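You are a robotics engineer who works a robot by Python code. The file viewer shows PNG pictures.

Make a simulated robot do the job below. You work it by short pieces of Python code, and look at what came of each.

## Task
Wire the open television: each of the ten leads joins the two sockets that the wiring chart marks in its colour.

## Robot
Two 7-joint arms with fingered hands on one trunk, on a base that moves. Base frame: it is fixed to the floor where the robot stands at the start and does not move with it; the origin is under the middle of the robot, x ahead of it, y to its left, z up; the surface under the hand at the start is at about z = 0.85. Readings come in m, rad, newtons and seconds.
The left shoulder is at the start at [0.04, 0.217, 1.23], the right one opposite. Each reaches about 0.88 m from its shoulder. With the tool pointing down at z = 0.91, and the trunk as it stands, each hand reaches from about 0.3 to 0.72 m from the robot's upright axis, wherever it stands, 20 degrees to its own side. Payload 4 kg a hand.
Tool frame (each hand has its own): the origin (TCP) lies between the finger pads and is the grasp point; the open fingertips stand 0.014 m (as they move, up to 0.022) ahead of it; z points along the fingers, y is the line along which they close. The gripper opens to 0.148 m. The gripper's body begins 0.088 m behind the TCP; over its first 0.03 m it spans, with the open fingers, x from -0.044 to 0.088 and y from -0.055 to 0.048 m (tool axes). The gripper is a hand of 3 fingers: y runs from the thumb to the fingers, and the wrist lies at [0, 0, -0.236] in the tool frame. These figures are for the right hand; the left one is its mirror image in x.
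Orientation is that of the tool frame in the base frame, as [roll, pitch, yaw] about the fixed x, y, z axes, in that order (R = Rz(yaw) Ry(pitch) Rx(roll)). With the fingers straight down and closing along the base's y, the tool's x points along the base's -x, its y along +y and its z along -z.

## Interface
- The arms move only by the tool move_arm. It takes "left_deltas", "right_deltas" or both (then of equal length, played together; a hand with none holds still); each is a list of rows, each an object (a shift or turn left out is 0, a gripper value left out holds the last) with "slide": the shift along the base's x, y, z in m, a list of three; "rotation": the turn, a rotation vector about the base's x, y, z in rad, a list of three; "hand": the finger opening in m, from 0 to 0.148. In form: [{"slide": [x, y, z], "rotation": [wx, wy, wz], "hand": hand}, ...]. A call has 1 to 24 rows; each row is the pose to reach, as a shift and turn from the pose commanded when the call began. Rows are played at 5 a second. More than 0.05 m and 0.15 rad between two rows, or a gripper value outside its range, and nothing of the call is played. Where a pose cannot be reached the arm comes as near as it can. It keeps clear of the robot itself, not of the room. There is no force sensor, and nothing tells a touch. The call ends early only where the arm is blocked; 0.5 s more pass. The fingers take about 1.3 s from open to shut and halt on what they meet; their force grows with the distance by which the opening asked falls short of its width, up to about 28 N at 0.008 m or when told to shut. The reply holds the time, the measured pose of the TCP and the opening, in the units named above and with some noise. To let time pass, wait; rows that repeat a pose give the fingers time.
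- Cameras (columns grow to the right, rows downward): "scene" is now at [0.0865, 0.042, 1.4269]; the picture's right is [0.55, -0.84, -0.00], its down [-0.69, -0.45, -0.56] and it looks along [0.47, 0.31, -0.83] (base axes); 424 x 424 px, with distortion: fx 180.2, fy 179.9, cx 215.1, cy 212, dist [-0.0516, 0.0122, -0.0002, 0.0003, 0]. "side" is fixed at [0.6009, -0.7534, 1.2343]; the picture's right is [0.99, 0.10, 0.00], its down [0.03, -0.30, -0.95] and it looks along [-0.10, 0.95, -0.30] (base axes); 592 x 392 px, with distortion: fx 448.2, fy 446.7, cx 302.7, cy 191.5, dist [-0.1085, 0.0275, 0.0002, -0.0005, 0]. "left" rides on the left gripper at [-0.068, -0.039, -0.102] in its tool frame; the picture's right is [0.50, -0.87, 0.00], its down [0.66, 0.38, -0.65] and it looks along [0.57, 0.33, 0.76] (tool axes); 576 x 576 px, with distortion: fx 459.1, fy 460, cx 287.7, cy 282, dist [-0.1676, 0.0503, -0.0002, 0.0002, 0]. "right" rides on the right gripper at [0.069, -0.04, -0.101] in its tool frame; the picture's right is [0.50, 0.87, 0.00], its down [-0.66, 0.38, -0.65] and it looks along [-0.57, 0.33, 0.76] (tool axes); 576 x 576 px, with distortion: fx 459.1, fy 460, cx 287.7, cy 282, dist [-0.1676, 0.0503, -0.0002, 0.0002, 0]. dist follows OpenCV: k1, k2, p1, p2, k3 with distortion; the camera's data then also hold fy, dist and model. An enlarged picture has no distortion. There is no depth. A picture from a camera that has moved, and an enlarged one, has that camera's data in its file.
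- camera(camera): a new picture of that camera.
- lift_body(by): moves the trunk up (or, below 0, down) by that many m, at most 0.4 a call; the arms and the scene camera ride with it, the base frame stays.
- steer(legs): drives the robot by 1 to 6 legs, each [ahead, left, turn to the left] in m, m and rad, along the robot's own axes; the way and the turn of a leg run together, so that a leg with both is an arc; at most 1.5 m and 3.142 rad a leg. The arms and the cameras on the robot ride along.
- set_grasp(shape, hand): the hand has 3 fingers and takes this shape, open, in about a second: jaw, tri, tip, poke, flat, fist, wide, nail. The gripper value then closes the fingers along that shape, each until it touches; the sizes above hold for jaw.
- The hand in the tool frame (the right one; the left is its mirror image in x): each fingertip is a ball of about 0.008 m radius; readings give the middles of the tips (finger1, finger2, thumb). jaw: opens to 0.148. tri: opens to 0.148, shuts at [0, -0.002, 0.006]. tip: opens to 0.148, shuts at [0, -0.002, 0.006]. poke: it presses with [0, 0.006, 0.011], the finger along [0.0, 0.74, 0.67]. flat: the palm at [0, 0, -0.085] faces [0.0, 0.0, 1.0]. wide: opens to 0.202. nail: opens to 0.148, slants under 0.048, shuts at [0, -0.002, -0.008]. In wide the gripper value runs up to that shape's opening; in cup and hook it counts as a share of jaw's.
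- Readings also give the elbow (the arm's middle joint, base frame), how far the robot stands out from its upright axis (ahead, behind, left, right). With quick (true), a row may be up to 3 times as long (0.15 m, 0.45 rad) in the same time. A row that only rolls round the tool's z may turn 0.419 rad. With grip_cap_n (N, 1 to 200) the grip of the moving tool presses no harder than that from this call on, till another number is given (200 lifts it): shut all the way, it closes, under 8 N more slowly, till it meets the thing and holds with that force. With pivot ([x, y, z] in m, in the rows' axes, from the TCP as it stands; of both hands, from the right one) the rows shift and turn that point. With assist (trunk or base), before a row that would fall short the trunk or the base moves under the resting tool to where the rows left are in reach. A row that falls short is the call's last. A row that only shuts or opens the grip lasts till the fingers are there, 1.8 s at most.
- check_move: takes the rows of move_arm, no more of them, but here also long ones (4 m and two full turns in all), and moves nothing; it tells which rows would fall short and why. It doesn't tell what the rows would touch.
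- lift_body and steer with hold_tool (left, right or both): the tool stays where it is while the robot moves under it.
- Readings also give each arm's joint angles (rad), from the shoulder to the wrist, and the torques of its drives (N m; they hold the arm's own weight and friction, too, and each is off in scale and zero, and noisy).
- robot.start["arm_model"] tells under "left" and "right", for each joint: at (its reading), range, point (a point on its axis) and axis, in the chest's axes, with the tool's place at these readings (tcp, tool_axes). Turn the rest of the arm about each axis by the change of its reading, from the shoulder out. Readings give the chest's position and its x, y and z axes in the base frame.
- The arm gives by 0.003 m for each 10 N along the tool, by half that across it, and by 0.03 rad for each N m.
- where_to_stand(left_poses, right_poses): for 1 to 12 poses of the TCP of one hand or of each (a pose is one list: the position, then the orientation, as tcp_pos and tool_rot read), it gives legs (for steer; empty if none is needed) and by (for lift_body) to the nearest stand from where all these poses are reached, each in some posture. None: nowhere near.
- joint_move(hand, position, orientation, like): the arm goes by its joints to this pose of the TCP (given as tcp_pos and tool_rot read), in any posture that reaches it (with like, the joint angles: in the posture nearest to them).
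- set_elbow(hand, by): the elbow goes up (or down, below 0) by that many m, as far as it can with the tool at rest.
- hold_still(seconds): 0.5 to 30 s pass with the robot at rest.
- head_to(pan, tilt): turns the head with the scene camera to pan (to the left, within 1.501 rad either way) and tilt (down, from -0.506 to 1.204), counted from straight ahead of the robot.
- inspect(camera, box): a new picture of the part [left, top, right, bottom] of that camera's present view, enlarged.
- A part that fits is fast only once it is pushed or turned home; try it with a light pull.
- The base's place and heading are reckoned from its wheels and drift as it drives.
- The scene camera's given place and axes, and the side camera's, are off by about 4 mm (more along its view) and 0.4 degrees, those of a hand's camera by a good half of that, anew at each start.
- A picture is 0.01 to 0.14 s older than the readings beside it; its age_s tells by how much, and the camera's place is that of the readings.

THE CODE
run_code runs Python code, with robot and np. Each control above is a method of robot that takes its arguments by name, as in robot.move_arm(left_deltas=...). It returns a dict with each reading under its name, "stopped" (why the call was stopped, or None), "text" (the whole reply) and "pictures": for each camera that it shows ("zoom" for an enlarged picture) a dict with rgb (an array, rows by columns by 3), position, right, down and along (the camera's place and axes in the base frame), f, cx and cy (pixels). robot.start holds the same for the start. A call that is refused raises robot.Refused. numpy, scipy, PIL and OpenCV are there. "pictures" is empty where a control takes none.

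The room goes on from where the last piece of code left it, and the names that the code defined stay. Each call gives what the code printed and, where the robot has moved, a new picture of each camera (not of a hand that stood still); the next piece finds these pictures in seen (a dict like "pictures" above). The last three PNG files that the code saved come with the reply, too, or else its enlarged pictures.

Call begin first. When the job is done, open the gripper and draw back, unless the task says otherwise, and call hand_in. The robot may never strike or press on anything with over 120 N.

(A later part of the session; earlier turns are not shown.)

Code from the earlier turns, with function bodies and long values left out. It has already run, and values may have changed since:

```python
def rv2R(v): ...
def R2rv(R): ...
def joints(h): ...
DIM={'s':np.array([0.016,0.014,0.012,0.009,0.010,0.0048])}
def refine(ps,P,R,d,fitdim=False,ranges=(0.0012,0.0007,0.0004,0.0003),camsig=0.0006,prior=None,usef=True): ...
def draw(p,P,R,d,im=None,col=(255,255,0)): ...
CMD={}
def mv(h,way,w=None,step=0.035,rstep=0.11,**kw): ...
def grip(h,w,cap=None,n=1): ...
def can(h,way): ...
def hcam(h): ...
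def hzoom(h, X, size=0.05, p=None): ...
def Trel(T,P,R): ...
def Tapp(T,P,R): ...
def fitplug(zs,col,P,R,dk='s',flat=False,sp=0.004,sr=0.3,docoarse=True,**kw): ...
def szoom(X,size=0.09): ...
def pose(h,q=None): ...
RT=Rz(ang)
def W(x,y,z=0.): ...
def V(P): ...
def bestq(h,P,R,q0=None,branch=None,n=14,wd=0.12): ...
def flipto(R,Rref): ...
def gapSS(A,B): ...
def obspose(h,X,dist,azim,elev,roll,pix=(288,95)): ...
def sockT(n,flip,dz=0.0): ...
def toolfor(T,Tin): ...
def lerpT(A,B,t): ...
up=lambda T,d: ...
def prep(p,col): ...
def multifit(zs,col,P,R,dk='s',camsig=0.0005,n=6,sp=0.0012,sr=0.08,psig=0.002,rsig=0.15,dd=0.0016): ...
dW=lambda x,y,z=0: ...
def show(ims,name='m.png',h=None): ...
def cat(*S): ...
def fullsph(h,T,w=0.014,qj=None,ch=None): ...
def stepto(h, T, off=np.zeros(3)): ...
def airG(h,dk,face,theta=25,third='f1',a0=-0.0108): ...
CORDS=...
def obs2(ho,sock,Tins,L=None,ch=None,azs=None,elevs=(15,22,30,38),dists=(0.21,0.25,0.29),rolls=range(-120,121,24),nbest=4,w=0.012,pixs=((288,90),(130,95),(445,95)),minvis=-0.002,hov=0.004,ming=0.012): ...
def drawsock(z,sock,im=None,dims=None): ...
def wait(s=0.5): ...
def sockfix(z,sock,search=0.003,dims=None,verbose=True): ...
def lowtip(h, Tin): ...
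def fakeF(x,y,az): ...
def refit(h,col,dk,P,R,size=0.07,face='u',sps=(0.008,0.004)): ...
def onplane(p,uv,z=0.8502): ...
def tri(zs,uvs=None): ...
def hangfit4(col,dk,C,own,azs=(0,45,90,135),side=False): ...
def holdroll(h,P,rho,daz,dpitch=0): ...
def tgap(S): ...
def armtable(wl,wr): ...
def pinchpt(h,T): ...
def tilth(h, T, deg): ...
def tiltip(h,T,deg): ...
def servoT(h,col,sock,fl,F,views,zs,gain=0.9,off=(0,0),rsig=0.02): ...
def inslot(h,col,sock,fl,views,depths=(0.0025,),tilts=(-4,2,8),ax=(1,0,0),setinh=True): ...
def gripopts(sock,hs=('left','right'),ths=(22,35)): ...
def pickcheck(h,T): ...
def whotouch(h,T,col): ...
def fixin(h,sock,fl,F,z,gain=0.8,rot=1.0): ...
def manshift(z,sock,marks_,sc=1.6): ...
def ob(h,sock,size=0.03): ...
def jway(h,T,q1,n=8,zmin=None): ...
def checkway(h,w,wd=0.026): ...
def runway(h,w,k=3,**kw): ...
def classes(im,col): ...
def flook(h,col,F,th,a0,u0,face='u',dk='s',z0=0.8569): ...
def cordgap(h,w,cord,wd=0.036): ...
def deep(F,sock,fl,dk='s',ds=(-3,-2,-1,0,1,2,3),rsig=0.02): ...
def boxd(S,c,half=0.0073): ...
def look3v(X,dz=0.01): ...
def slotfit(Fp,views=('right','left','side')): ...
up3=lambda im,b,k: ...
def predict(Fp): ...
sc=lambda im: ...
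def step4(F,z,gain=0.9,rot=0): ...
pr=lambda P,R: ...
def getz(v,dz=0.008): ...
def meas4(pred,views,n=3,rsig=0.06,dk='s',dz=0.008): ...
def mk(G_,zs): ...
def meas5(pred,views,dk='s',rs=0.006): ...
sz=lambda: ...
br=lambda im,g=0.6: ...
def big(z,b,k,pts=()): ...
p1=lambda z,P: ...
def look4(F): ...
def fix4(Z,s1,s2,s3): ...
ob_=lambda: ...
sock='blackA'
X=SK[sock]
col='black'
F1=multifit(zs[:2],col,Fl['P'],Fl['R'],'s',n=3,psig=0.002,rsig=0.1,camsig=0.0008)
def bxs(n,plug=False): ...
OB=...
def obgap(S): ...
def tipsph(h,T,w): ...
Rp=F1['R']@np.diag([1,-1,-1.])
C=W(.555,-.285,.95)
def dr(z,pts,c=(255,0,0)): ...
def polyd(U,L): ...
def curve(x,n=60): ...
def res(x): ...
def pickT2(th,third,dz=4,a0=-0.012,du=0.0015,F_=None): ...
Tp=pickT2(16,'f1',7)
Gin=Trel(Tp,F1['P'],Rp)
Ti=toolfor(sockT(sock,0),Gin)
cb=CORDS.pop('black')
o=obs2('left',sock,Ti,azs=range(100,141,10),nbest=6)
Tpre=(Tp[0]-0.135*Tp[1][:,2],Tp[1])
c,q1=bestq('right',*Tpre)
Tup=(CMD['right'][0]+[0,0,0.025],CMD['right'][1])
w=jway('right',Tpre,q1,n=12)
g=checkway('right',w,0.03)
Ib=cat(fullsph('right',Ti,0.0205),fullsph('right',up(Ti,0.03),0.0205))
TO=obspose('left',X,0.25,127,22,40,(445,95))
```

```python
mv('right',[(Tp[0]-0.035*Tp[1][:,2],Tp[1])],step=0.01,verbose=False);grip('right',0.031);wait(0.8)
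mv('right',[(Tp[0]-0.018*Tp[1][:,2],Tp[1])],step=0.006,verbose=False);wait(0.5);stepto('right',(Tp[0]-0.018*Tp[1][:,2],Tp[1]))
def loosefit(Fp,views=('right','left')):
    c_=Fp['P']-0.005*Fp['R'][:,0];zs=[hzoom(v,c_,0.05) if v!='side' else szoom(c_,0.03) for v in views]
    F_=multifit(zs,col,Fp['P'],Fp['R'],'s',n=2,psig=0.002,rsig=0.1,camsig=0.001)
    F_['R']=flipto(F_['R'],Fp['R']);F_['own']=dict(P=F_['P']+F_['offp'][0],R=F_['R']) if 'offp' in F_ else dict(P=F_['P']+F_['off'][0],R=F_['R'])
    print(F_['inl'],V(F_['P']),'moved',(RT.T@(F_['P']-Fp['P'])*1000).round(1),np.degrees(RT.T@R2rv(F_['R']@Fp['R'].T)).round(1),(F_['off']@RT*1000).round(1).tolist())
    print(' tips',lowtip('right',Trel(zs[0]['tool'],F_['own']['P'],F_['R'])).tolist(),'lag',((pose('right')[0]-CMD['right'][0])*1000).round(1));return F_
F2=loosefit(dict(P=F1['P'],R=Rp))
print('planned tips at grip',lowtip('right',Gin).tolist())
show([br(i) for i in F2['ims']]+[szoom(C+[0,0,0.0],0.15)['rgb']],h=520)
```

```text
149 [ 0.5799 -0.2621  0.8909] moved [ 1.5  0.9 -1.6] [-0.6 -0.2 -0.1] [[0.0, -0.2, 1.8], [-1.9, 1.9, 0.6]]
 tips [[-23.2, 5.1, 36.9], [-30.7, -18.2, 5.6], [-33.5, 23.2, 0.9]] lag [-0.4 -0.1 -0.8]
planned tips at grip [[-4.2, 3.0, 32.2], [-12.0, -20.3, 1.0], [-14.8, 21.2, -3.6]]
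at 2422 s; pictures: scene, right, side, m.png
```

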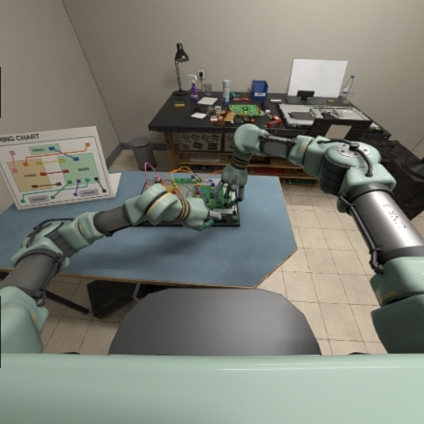

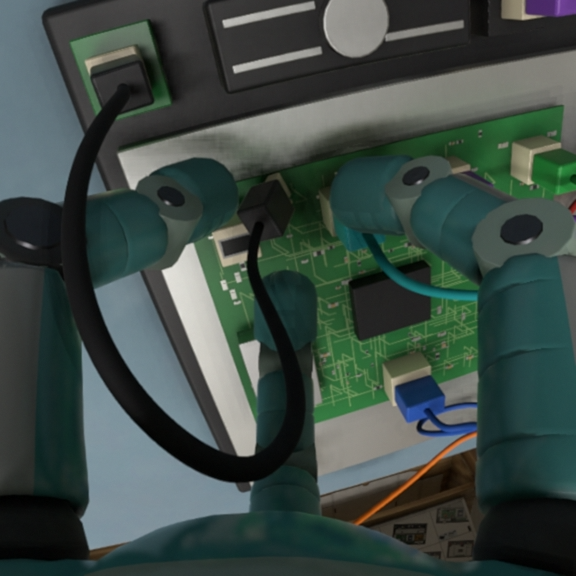

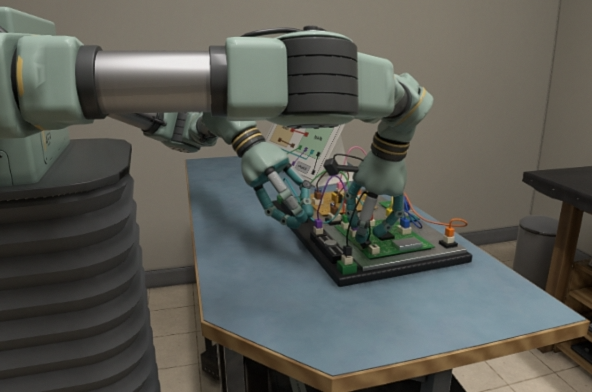

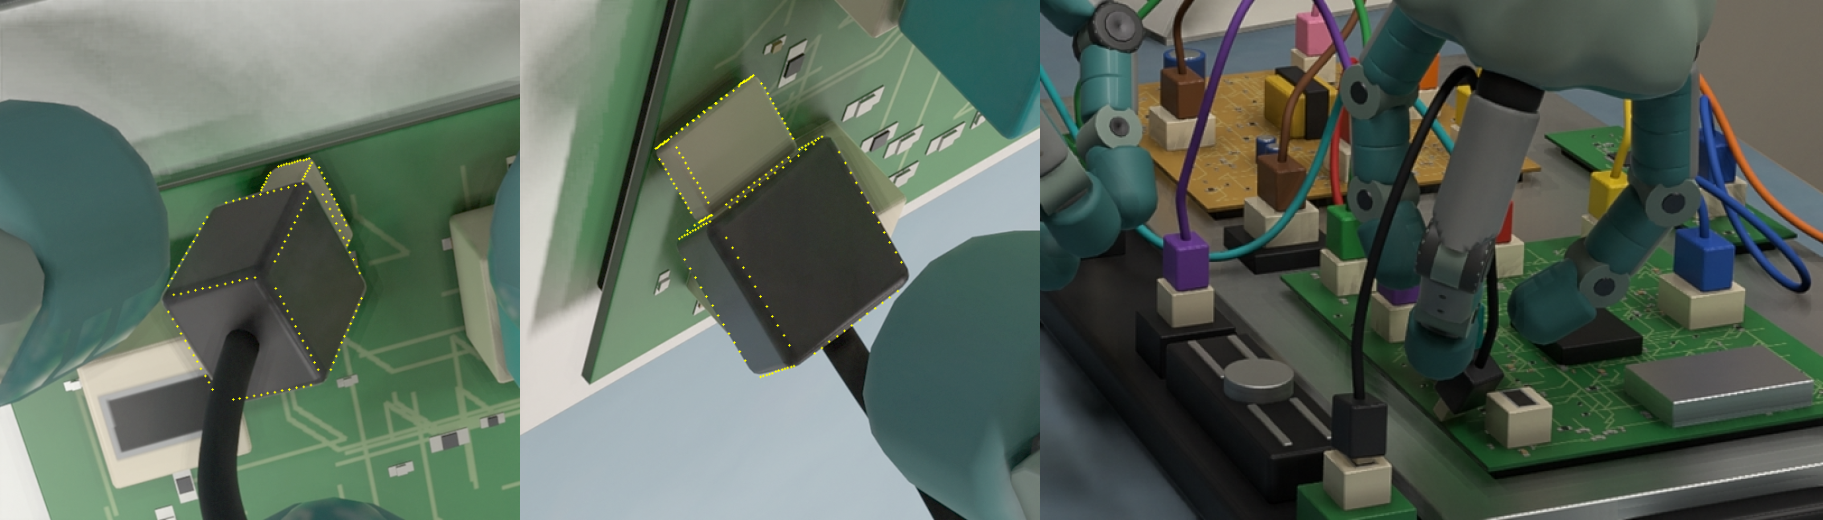

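```python
zo=sockfix(hzoom('right',F1['P']-0.005*Rp[:,0],0.05),sock,0.003);zl=hzoom('left',F1['P']-0.005*Rp[:,0],0.05);print(zo['sh']*1000)
prz=lambda P_,R_:np.r_[(P_[2]-F1['P'][2])/0.0003,R2rv(R_@Rp.T)/0.1]
zq=hzoom('right',F1['P']-0.005*Rp[:,0],0.05)
Fo=max([fitplug([zq],col,F1['P'],Rp,'s',sp=s_,sr=0.04,prior=prz,camsig=1e-5) for s_ in(0.001,0.0015)],key=lambda f:f['inl']);Fo['R']=flipto(Fo['R'],Rp)
print(Fo['inl'],V(Fo['P']),np.degrees(RT.T@R2rv(Fo['R']@Rp.T)).round(1))
def pickT3(F_,th=16,da=5,a0=-0.0115,du=0.0015):
    R_=F_['R'];T=Tapp((F_['P'],R_),*airG('right','s','s',th,'f1',a0));T=(T[0]+du*R_[:,2],T[1]);c=F_['P']+a0*R_[:,0];M=rv2R(-R_[:,0]*np.radians(da));return (c+M@(T[0]-c),M@T[1])
for da in(0,4,7):
  for a0 in(-0.0105,-0.0115):
    T=pickT3(Fo,16,da,a0);S=tipsph('right',T,0.028);Gi=Trel(T,Fo['P'],Fo['R'])
    print(da,a0,lowtip('right',Gi).tolist(),{k:float(v) for k,v in obgap(S).items() if v<9},{k:float(v) for k,v in obgap(tipsph('right',T,0.0205)).items() if v<9},'cord %.1f'%(1000*gapSS((S[0][18:26],S[1][18:26]),CORDS['black'])),{k:float(v) for k,v in obgap(tipsph('right',toolfor(sockT(sock,0),Gi),0.0205)).items() if v<9})
show([br(drawsock(zo,sock,draw(zo,F1['P'],Rp,DIM['s']))),br(draw(zq,Fo['P'],Fo['R'],DIM['s'])),br(draw(zl,Fo['P'],Fo['R'],DIM['s']))],h=560)
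```

```text
[-0.0918  0.8261]
67 [ 0.5801 -0.2624  0.8926] [ 1.  -1.4  3.3]
0 -0.0105 [[-2.7, -0.9, 32.3], [-11.8, -20.2, -1.2], [-12.0, 21.6, -1.4]] {'blackA': 1.9, 'tealA': 4.2} {'blackA': 2.9, 'tealA': 3.0} cord 6.6 {'blackA': 5.4, 'tealA': 5.9, 'blackB': 7.9, 'pcb': 8.7}
0 -0.0115 [[-3.7, -0.9, 32.3], [-12.8, -20.2, -1.2], [-13.0, 21.6, -1.4]] {'blackA': 2.1, 'tealA': 4.0} {'blackA': 3.1, 'tealA': 2.9} cord 6.4 {'blackA': 6.2, 'tealA': 6.3, 'blackB': 8.4}
4 -0.0105 [[-2.7, 1.4, 32.3], [-11.8, -20.2, 0.2], [-12.0, 21.4, -2.9]] {'blackA': 3.1, 'tealA': 6.2} {'blackA': 3.9, 'tealA': 4.8} cord 6.6 {'blackA': 5.3, 'tealA': 6.1, 'blackB': 4.6, 'pcb': 8.7}
4 -0.0115 [[-3.7, 1.4, 32.3], [-12.8, -20.2, 0.2], [-13.0, 21.4, -2.9]] {'blackA': 3.3, 'tealA': 6.0} {'blackA': 4.0, 'tealA': 4.7} cord 6.4 {'blackA': 6.1, 'tealA': 6.4, 'blackB': 5.3}
7 -0.0105 [[-2.7, 3.1, 32.2], [-11.8, -20.2, 1.3], [-12.0, 21.3, -4.0]] {'blackA': 4.0, 'tealA': 7.7} {'blackA': 4.5, 'tealA': 6.1} cord 6.6 {'blackA': 5.2, 'tealA': 6.2, 'blackB': 2.5, 'pcb': 8.7}
7 -0.0115 [[-3.7, 3.1, 32.2], [-12.8, -20.2, 1.3], [-13.0, 21.3, -4.0]] {'blackA': 4.2, 'tealA': 7.5} {'blackA': 4.7, 'tealA': 6.0} cord 6.4 {'blackA': 6.0, 'tealA': 6.6, 'blackB': 3.3}
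at 2422 s; pictures: m.png
```

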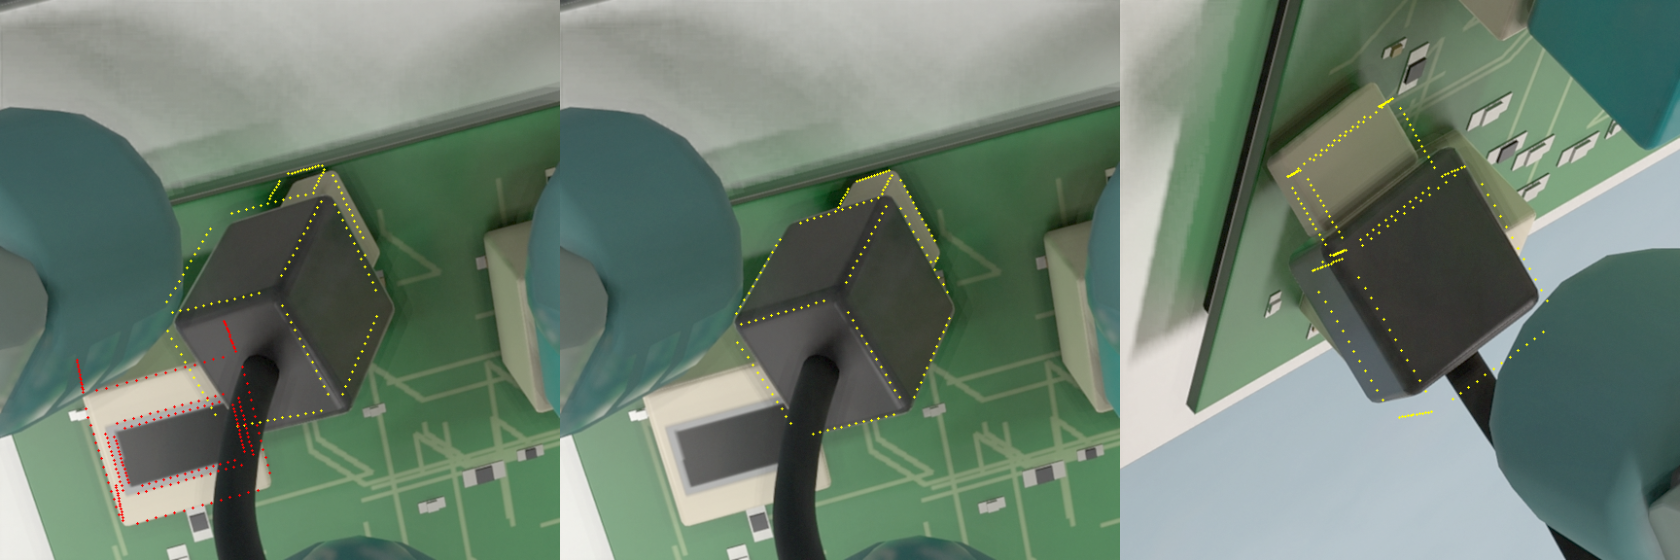

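```python
Tp=pickT3(Fo,16,3,-0.0103,0.0011);grip('right',0.028);wait(0.8)
off=CMD['right'][0]-pose('right')[0]
mv('right',[(Tp[0]-0.008*Tp[1][:,2]+off,Tp[1])],step=0.004,rstep=0.03,verbose=False);wait(0.5)
def ownfit(Fp):
    zq=hzoom('right',Fp['P']-0.005*Fp['R'][:,0],0.05);prz=lambda P_,R_:np.r_[(P_[2]-Fp['P'][2])/0.0004,R2rv(R_@Fp['R'].T)/0.1]
    F_=max([fitplug([zq],col,Fp['P'],Fp['R'],'s',sp=s_,sr=0.04,prior=prz,camsig=1e-5) for s_ in(0.0008,0.0015)],key=lambda f:f['inl']);F_['R']=flipto(F_['R'],Fp['R'])
    print(F_['inl'],'moved',(RT.T@(F_['P']-Fp['P'])*1000).round(1),np.degrees(RT.T@R2rv(F_['R']@Fp['R'].T)).round(1),'tips',lowtip('right',Trel(zq['tool'],F_['P'],F_['R'])).tolist(),'lag',((pose('right')[0]-CMD['right'][0])*1000).round(1))
    F_['im']=br(draw(zq,F_['P'],F_['R'],DIM['s']));return F_
F3=ownfit(Fo);ims=[F3['im']]
if F3['inl']>40 and np.linalg.norm(F3['P']-Fo['P'])<0.0015:
    Tp=pickT3(F3,16,3,-0.0103,0.0011);off=CMD['right'][0]-pose('right')[0]
    mv('right',[(Tp[0]+off,Tp[1])],step=0.003,rstep=0.03,verbose=False);wait(0.5);F4=ownfit(F3);ims.append(F4['im'])
show(ims+[br(hzoom('left',F1['P'],0.06)['rgb']),szoom(C+[0,0,0.0],0.15)['rgb'][:,100:500]],h=480)
```

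```text
36 moved [-1.5  0.9  0.4] [-3.4 -2.  -0.1] tips [[-13.1, 0.3, 33.0], [-20.7, -20.1, 1.0], [-20.8, 18.4, -1.1]] lag [-1.1  0.3  0.5]
at 2425 s; pictures: scene, right, side, m.png
```

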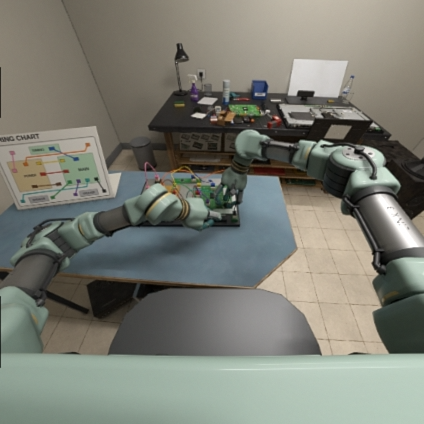

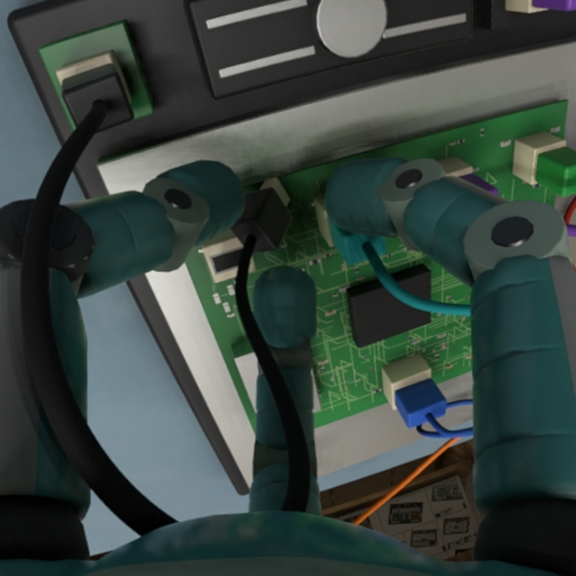

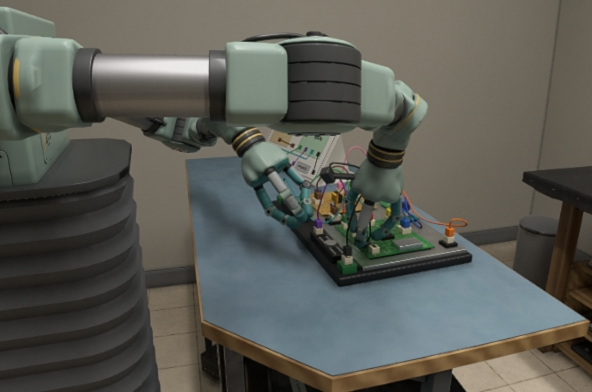

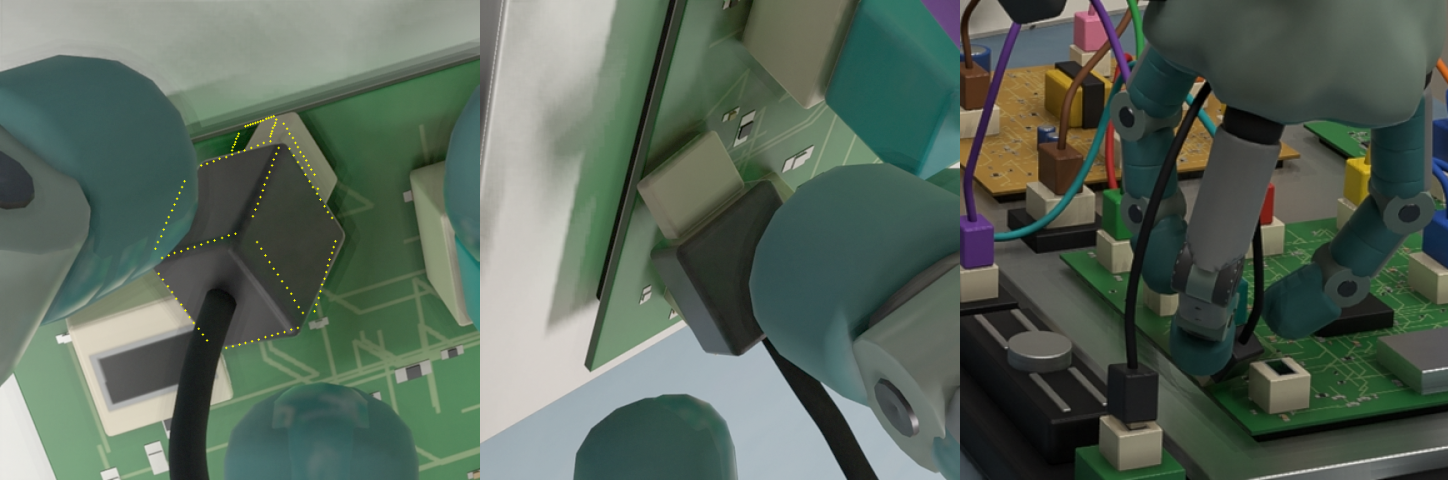

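```python
def ownref(Fp):
    zq=hzoom('right',Fp['P']-0.005*Fp['R'][:,0],0.05);prep(zq,col);prz=lambda P_,R_:np.r_[(P_[2]-Fp['P'][2])/0.0002,(P_-Fp['P'])[:2]/0.002,R2rv(R_@Fp['R'].T)/0.02]
    c=[refine([zq],Fp['P']+dW(*d)*1e-3,Fp['R'],DIM['s'],camsig=1e-5,prior=prz,ranges=(0.0012,0.0008,0.0005,0.0003)) for d in((0,0,0),(1,0,0),(-1,0,0),(0,1,0),(0,-1,0))]
    F_=max(c,key=lambda f:f['inl'])
    print([f['inl'] for f in c],'moved',(RT.T@(F_['P']-Fp['P'])*1000).round(1),np.degrees(RT.T@R2rv(F_['R']@Fp['R'].T)).round(1),'tips',lowtip('right',Trel(zq['tool'],F_['P'],F_['R'])).tolist(),'lag',((pose('right')[0]-CMD['right'][0])*1000).round(1))
    F_['ims']=[br(draw(zq,Fp['P'],Fp['R'],DIM['s'])),br(draw(zq,F_['P'],F_['R'],DIM['s']))];return F_
F3=ownref(Fo);show(F3['ims'],h=576)
```

```text
[33, 35, 34, 37, 37] moved [-0.8  1.8 -0.1] [ 1.3 -1.2  0.1] tips [[-11.0, 1.0, 33.7], [-21.1, -19.4, 2.3], [-21.7, 19.2, 0.6]] lag [-1.1  0.3  0.5]
at 2425 s; pictures: m.png
```

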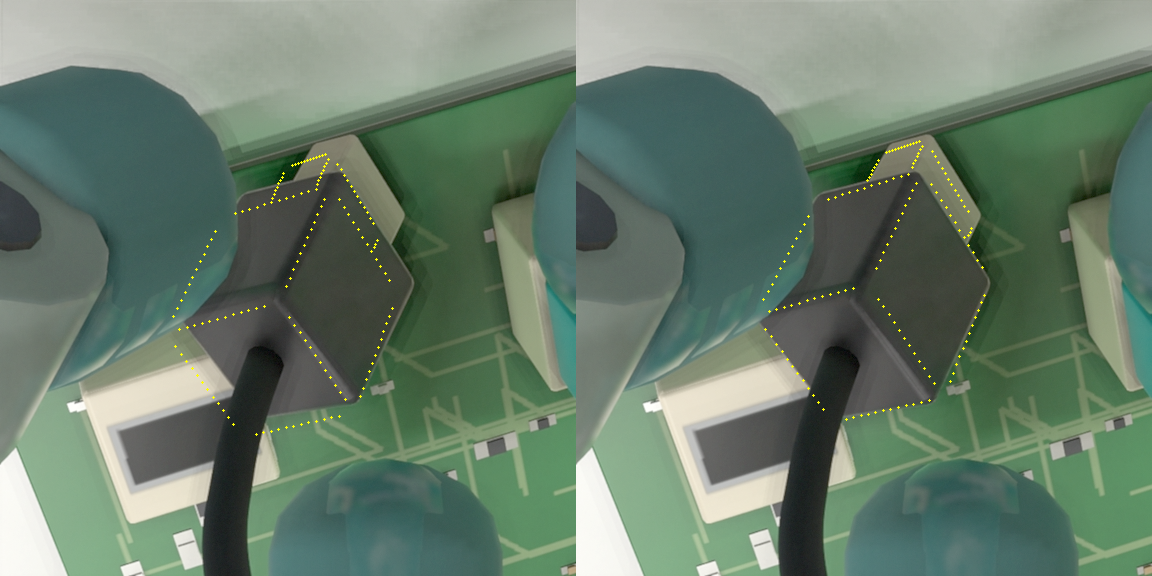

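```python
LOFF=(F2['P']+F2['off'][1])-Fo['P']   # left camera's offset to the hand camera's frame
def fit2(Fp,starts=((0,0),(4,0),(8,0),(4,3),(8,3),(4,-3),(12,3))):
    c_=Fp['P']-0.005*Fp['R'][:,0];zq=hzoom('right',c_,0.05);zl=hzoom('left',c_,0.05);zl=dict(zl,position=zl['position']-LOFF)
    for z in(zq,zl):prep(z,col)
    c=[];top=Fp['P']-0.016*Fp['R'][:,0]
    for a_,b_ in starts:
        R_=rv2R(dW(np.radians(a_),np.radians(b_),0))@Fp['R'];P_=top+0.016*R_[:,0]-[0,0,a_*0.0002]
        pr=lambda P2,R2:np.r_[(P2-P_)/0.003,R2rv(R2@R_.T)/0.15]
        c.append(refine([zq,zl],P_,R_,DIM['s'],camsig=0.0003,prior=pr,ranges=(0.002,0.0014,0.001,0.0007,0.0004,0.0003)))
    F_=max(c,key=lambda f:f['inl']);F_['P']=F_['P'].copy()
    print([f['inl'] for f in c],V(F_['P']),'moved',(RT.T@(F_['P']-Fp['P'])*1000).round(1),np.degrees(RT.T@R2rv(F_['R']@Fp['R'].T)).round(1),'tips',lowtip('right',Trel(zq['tool'],F_['P'],F_['R'])).tolist(),'tilt %.0f'%np.degrees(np.arccos(-F_['R'][2,0])),(F_['off']*1000).round(1).tolist())
    F_['ims']=[br(draw(z,F_['P']+o,F_['R'],DIM['s'])) for z,o in zip((zq,zl),F_['off'])];return F_
F3=fit2(Fo);show(F3['ims'],h=576)
```

```text
[125, 135, 137, 137, 138, 137, 138] [ 0.5788 -0.2604  0.8926] moved [-1.3  2.  -0. ] [ 5.5  1.6 -0.6] tips [[-8.3, 1.5, 34.2], [-21.3, -19.4, 4.3], [-21.5, 19.1, 1.6]] tilt 38 [[-0.5, -0.3, 1.3], [2.0, -1.2, -1.2]]
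at 2425 s; pictures: m.png
```

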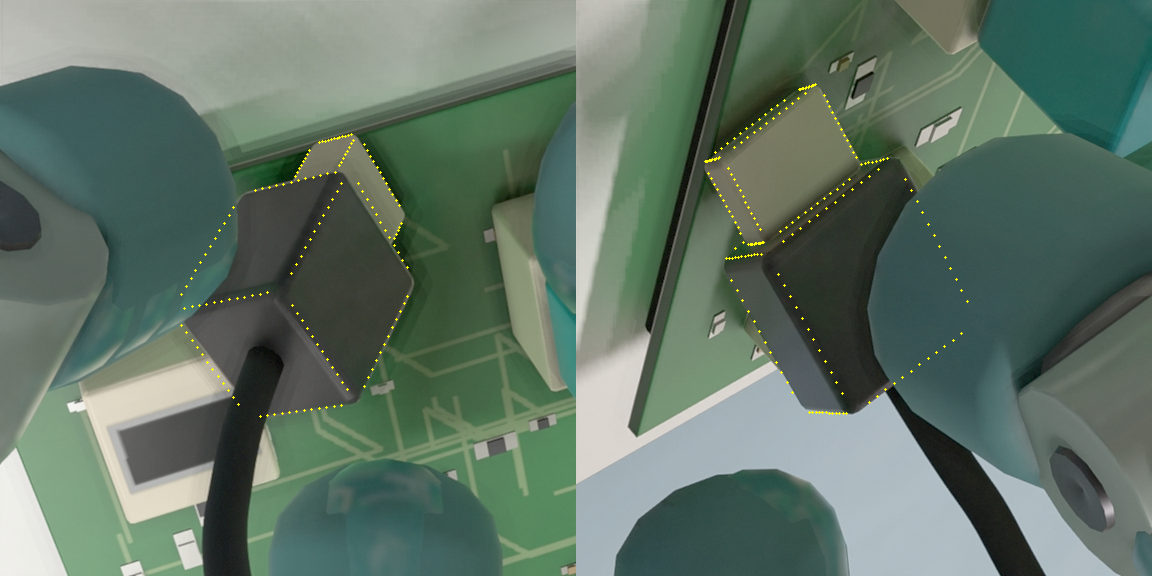

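```python
def togrip(F_,a=-11.3,s=-0.8,frac=1.0):
    t=lowtip('right',Trel(pose('right'),F_['P'],F_['R']));m=t[1:].mean(0);d=F_['R']@(np.array([a,0,s])-m)*1e-3*frac
    T=(pose('right')[0]+d,pose('right')[1]);print('step',(RT.T@d*1000).round(1),{k:float(v) for k,v in obgap(tipsph('right',T,0.028)).items() if v<9});return d
d=togrip(F3,frac=0.6);mv('right',[(CMD['right'][0]+d,CMD['right'][1])],step=0.003,verbose=False,blend=0);wait(0.5)
F4=fit2(F3,((0,0),(3,0),(6,0),(3,3),(9,0)));togrip(F4);print('lag',((pose('right')[0]-CMD['right'][0])*1000).round(1));show(F4['ims'],h=576)
```

```text
step [-0.5  1.5 -5.9] {'blackA': 4.7, 'tealA': 6.4}
[56, 58, 57, 56, 62] [ 0.5785 -0.2591  0.8915] moved [-0.3  1.3 -1.1] [ 2.7 -0.4  3.2] tips [[-2.4, -1.8, 30.0], [-17.1, -20.9, -0.3], [-16.7, 17.7, -1.0]] tilt 40 [[3.2, 2.7, -7.5], [-1.3, 0.5, 0.6]]
step [-2.2  1.8 -5.1] {'blackA': 3.3, 'tealA': 6.6, 'pcb': 7.1}
lag [0.6 1.3 0.3]
at 2426 s; pictures: scene, right, side, m.png
```

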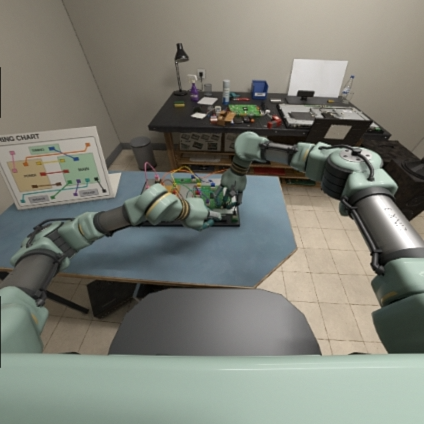

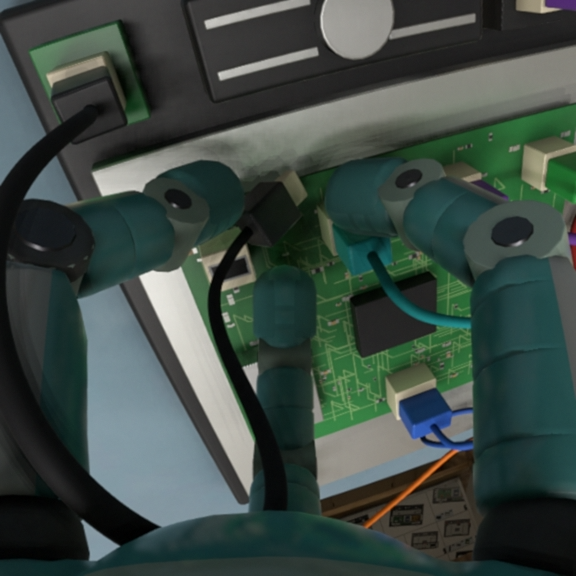

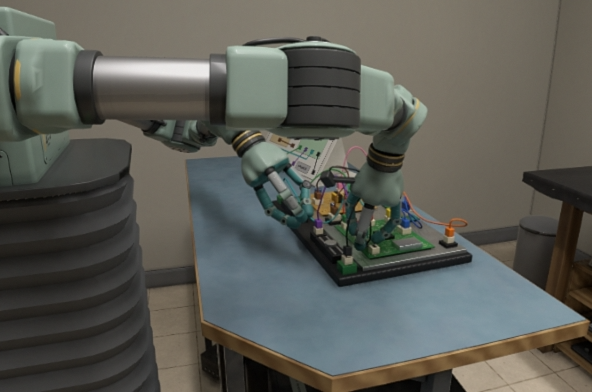

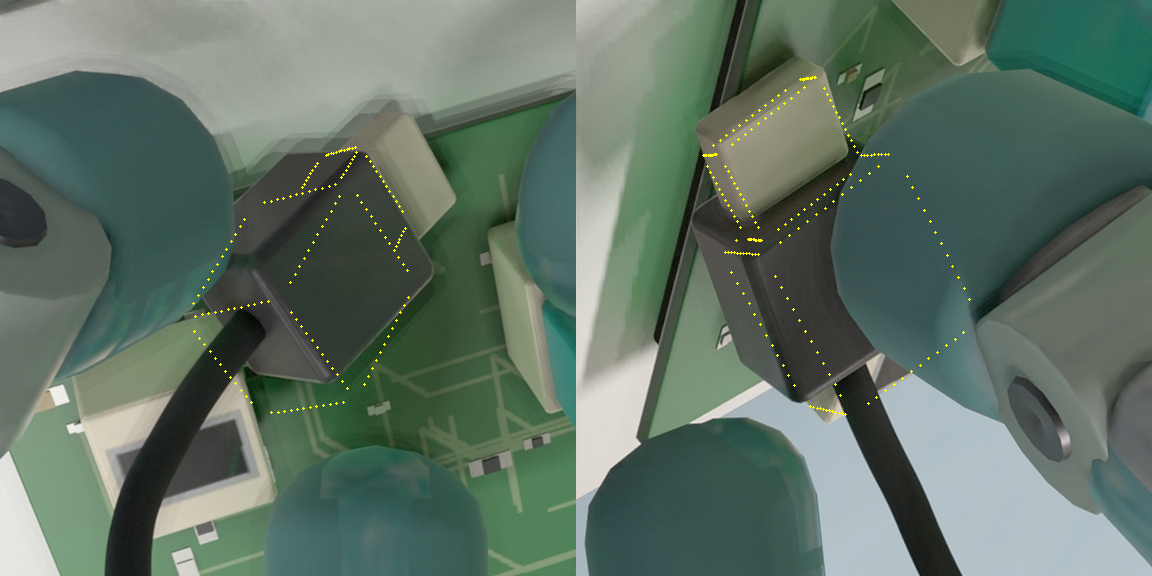

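```python
def fit3(Fp,tilts=(10,16,22,28),dzs=(-0.003,-0.006),dys=(0.002,0.005)):
    c_=Fp['P']-0.005*Fp['R'][:,0];zq=hzoom('right',c_,0.05);zl=hzoom('left',c_,0.05);zl=dict(zl,position=zl['position']-LOFF)
    for z in(zq,zl):prep(z,col)
    c=[];top=Fp['P']-0.016*Fp['R'][:,0]
    for a_ in tilts:
      for dz in dzs:
       for dy in dys:
        R_=rv2R(dW(np.radians(a_),np.radians(3),0))@Fp['R'];P_=top+0.016*R_[:,0]+dW(-0.001,dy,dz)
        pr=lambda P2,R2:np.r_[(P2-P_)/0.004,R2rv(R2@R_.T)/0.2]
        c.append(refine([zq,zl],P_,R_,DIM['s'],camsig=0.0003,prior=pr,ranges=(0.0025,0.0018,0.0014,0.001,0.0007,0.0004,0.0003)))
    F_=max(c,key=lambda f:f['inl'])
    print([f['inl'] for f in c],V(F_['P']),(RT.T@F_['R']).round(2),'tips',lowtip('right',Trel(zq['tool'],F_['P'],F_['R'])).tolist(),'tilt %.0f'%np.degrees(np.arccos(-F_['R'][2,0])),(F_['off']*1000).round(1).tolist())
    F_['ims']=[br(draw(z,F_['P']+o,F_['R'],DIM['s'])) for z,o in zip((zq,zl),F_['off'])];return F_
F4=fit3(F3);togrip(F4);show(F4['ims']+[szoom(F4['P']+[0,0,0.03],0.1)['rgb'][:,100:500]],h=576)
```

```text
[139, 65, 139, 83, 126, 85, 139, 80, 99, 57, 101, 82, 70, 65, 109, 61] [ 0.5762 -0.2561  0.8909] [[-0.18 -0.96 -0.2 ]
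 [ 0.83 -0.26  0.49]
 [-0.52 -0.08  0.85]] tips [[4.0, -2.9, 27.7], [-17.6, -23.8, 3.4], [-21.0, 14.7, 3.0]] tilt 59 [[0.1, 0.1, 0.6], [1.7, -1.3, -1.3]]
step [-4.7  2.6 -8.6] {'blackA': 2.6, 'tealA': 7.6, 'blackB': 6.6, 'pcb': 3.7}
at 2426 s; pictures: m.png
```

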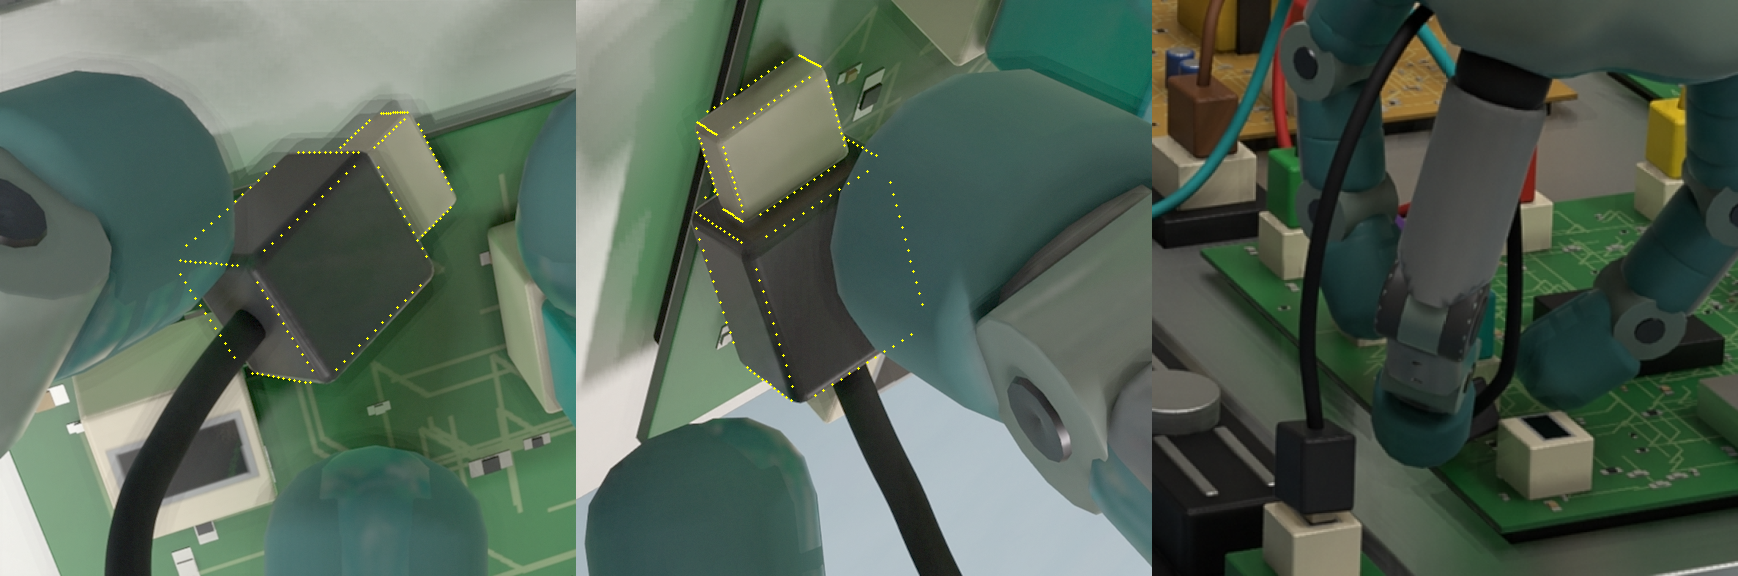

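```python
print('hand z',V(pose('right')[1][:,2]),'theta %.0f'%np.degrees(np.arccos(pose('right')[1][:,2]@F4['R'][:,0])))
def pickT4(F_,th,da=0,a=-11.0,s=-0.8):
    T=pickT3(F_,th,da);t=lowtip('right',Trel(T,F_['P'],F_['R']));m=t[1:].mean(0);return T[0]+F_['R']@(np.array([a,0,s])-m)*1e-3,T[1]
for th in(22,28,34,40):
  for da in(0,4):
    T=pickT4(F4,th,da,-11.5,-0.3);S=tipsph('right',T,0.028)
    print(th,da,V(T[1][:,2]).round(2),'rot from now %.0f'%np.degrees(np.linalg.norm(R2rv(T[1]@pose('right')[1].T))),{k:float(v) for k,v in obgap(S).items() if v<9},{k:float(v) for k,v in obgap(tipsph('right',T,0.0205)).items() if v<9},'cord',[float(round(1000*gapSS((S[0][9*k:9*k+9],S[1][9*k:9*k+9]),CORDS['black']),1)) for k in range(3)],'palm %.1f'%(1000*gapSS((S[0][27:],S[1][27:]),CORDS['black'])),'teal %.0f'%(1000*gapSS(S,CORDS['teal'])),'left %.0f'%(1000*gapSS(fullsph('right',T,0.028),fullsph('left',CMD['left'],0.012))))
```

```text
hand z [-0.0612  0.2674 -0.9616] theta 43
22 0 [-0.09  0.59 -0.8 ] rot from now 21 {'blackA': -0.0, 'tealA': 7.3, 'blackB': 3.2, 'pcb': 3.3} {'blackA': 0.0, 'tealA': 6.0, 'blackB': 3.8, 'pcb': 4.9} cord [-11.8, 9.2, 9.0] palm 10.6 teal 9 left 69
22 4 [-0.07  0.6  -0.8 ] rot from now 21 {'blackA': 1.2, 'tealA': 8.8, 'blackB': 3.9, 'pcb': 2.2} {'blackA': 1.3, 'tealA': 7.8, 'blackB': 4.2, 'pcb': 3.9} cord [-8.8, 8.9, 10.1] palm 9.5 teal 12 left 66
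28 0 [-0.06  0.51 -0.86] rot from now 15 {'blackA': 0.8, 'tealA': 7.2, 'blackB': 2.8, 'pcb': 3.4} {'blackA': 0.9, 'tealA': 6.1, 'blackB': 3.7, 'pcb': 4.7} cord [-14.7, 9.2, 7.1] palm -0.4 teal 9 left 57
28 4 [-0.03  0.52 -0.86] rot from now 16 {'blackA': 2.1, 'tealA': 8.7, 'blackB': 2.3, 'pcb': 2.3} {'blackA': 2.2, 'tealA': 7.7, 'blackB': 2.9, 'pcb': 3.8} cord [-17.8, 8.9, 8.2] palm -1.8 teal 11 left 56
34 0 [-0.03  0.42 -0.91] rot from now 10 {'blackA': 1.5, 'tealA': 7.3, 'blackB': 3.1, 'pcb': 3.3} {'blackA': 1.7, 'tealA': 6.2, 'blackB': 4.8, 'pcb': 4.4} cord [-13.9, 9.3, 4.1] palm -11.1 teal 9 left 45
34 4 [ 0.    0.43 -0.9 ] rot from now 11 {'blackA': 2.9, 'tealA': 8.6, 'blackB': 1.9, 'pcb': 2.2} {'blackA': 3.0, 'tealA': 7.8, 'blackB': 2.9, 'pcb': 3.6} cord [-15.3, 9.0, 4.3] palm -12.9 teal 11 left 44
40 0 [-0.01  0.33 -0.95] rot from now 6 {'blackA': 2.2, 'tealA': 7.4, 'blackB': 2.8, 'pcb': 3.3} {'blackA': 2.6, 'tealA': 6.3, 'blackB': 5.1, 'pcb': 4.2} cord [-4.6, 9.3, -6.4] palm -20.6 teal 9 left 34
40 4 [ 0.04  0.34 -0.94] rot from now 7 {'blackA': 3.1, 'tealA': 8.5, 'blackB': 2.0, 'pcb': 2.2} {'blackA': 3.9, 'tealA': 7.8, 'blackB': 4.1, 'pcb': 3.4} cord [-4.6, 9.0, -6.4] palm -23.0 teal 12 left 31
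at 2426 s; pictures: none, as the robot has not moved
```

```python
Tp=pickT4(F4,28,2,-11.3,0.0);Tm=(Tp[0]+[0,0,0.011],Tp[1]);print(V(pose('right')[0]),V(Tm[0]));checkway('right',[lerpT(CMD['right'],Tm,t) for t in(0.5,1)],0.028);print(can('right',[Tm,Tp]))
mv('right',[(CMD['right'][0]+[0,0,0.003],CMD['right'][1]),Tm],step=0.003,rstep=0.04,verbose=False);wait(0.5)
F5=fit3(F4,tilts=(-16,-8,0,8),dzs=(0.002,-0.002),dys=(0,));togrip(F5,-11.3,0.0);print('lag',((pose('right')[0]-CMD['right'][0])*1000).round(1));show(F5['ims']+[szoom(F4['P']+[0,0,0.05],0.16)['rgb'][:,100:500]],h=576)
```

```text
[ 0.5799 -0.2599  0.9132] [ 0.5754 -0.2594  0.9182]
table 0.131 tv -0.000 cords -0.007 chart 0.482 other 0.052 margin 0.52 j6 1.29 ok 1 [ 1.45  0.38 -1.65  1.15  2.34 -1.29  0.15]
(True, 'every row is in reach')
[48, 51, 49, 53, 58, 47, 60, 52] [ 0.5766 -0.2546  0.8939] [[-0.2  -0.89 -0.4 ]
 [ 0.87 -0.35  0.34]
 [-0.44 -0.28  0.85]] tips [[2.4, -7.6, 34.3], [-16.9, -20.8, 3.5], [-16.6, 17.2, 10.4]] tilt 64 [[-3.7, -6.0, 10.6], [-1.0, 0.6, 0.5]]
step [ 1.   1.5 -8.1] {'blackA': 4.0, 'tealA': 7.8, 'blackB': 3.4, 'pcb': 5.1}
lag [-0.3 -0.5 -0.7]
at 2430 s; pictures: scene, right, side, m.png
```

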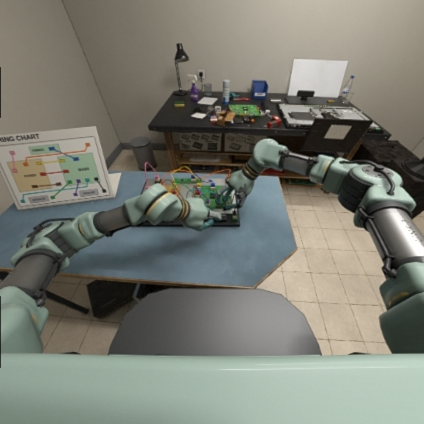

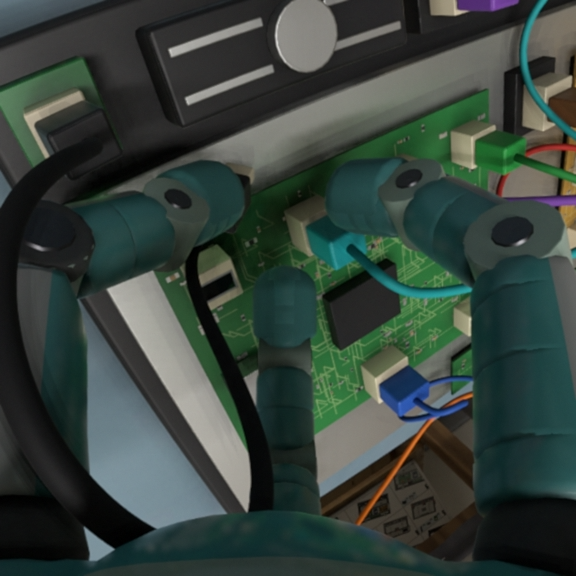

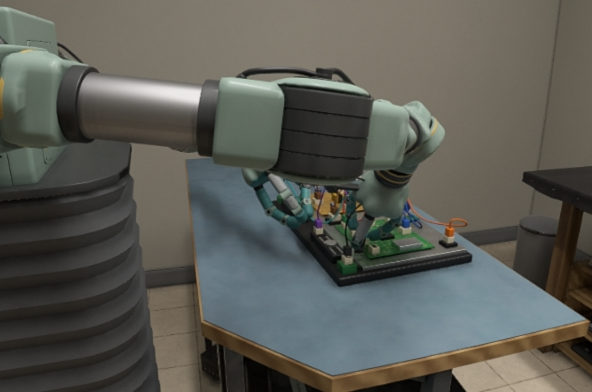

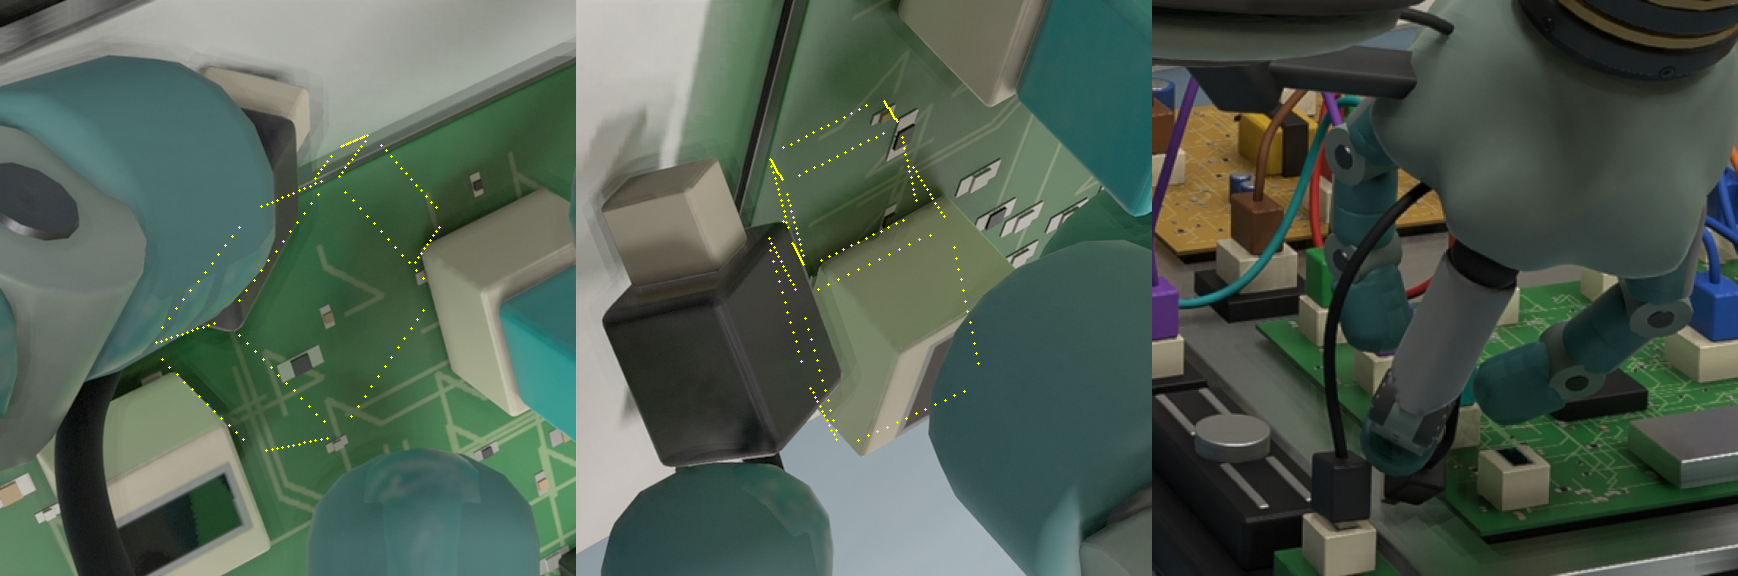

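```python
Tp0=pickT3(Fo,16,3,-0.0103,0.0011);grip('right',0.034);wait(0.8)
ims=[]
for d in(0.025,0.06,0.09,0.125):
    mv('right',[(Tp0[0]-d*Tp0[1][:,2],Tp0[1])],step=0.006 if d<0.03 else 0.01,rstep=0.05,verbose=False);wait(0.4)
    ims.append(szoom(C+[0,0,0.0],0.16)['rgb'][:,130:470])
show(ims+[br(hzoom('left',W(.57,-.265,.89),0.08)['rgb'])],h=450)
```

```text
at 2438 s; pictures: scene, right, side, m.png
```

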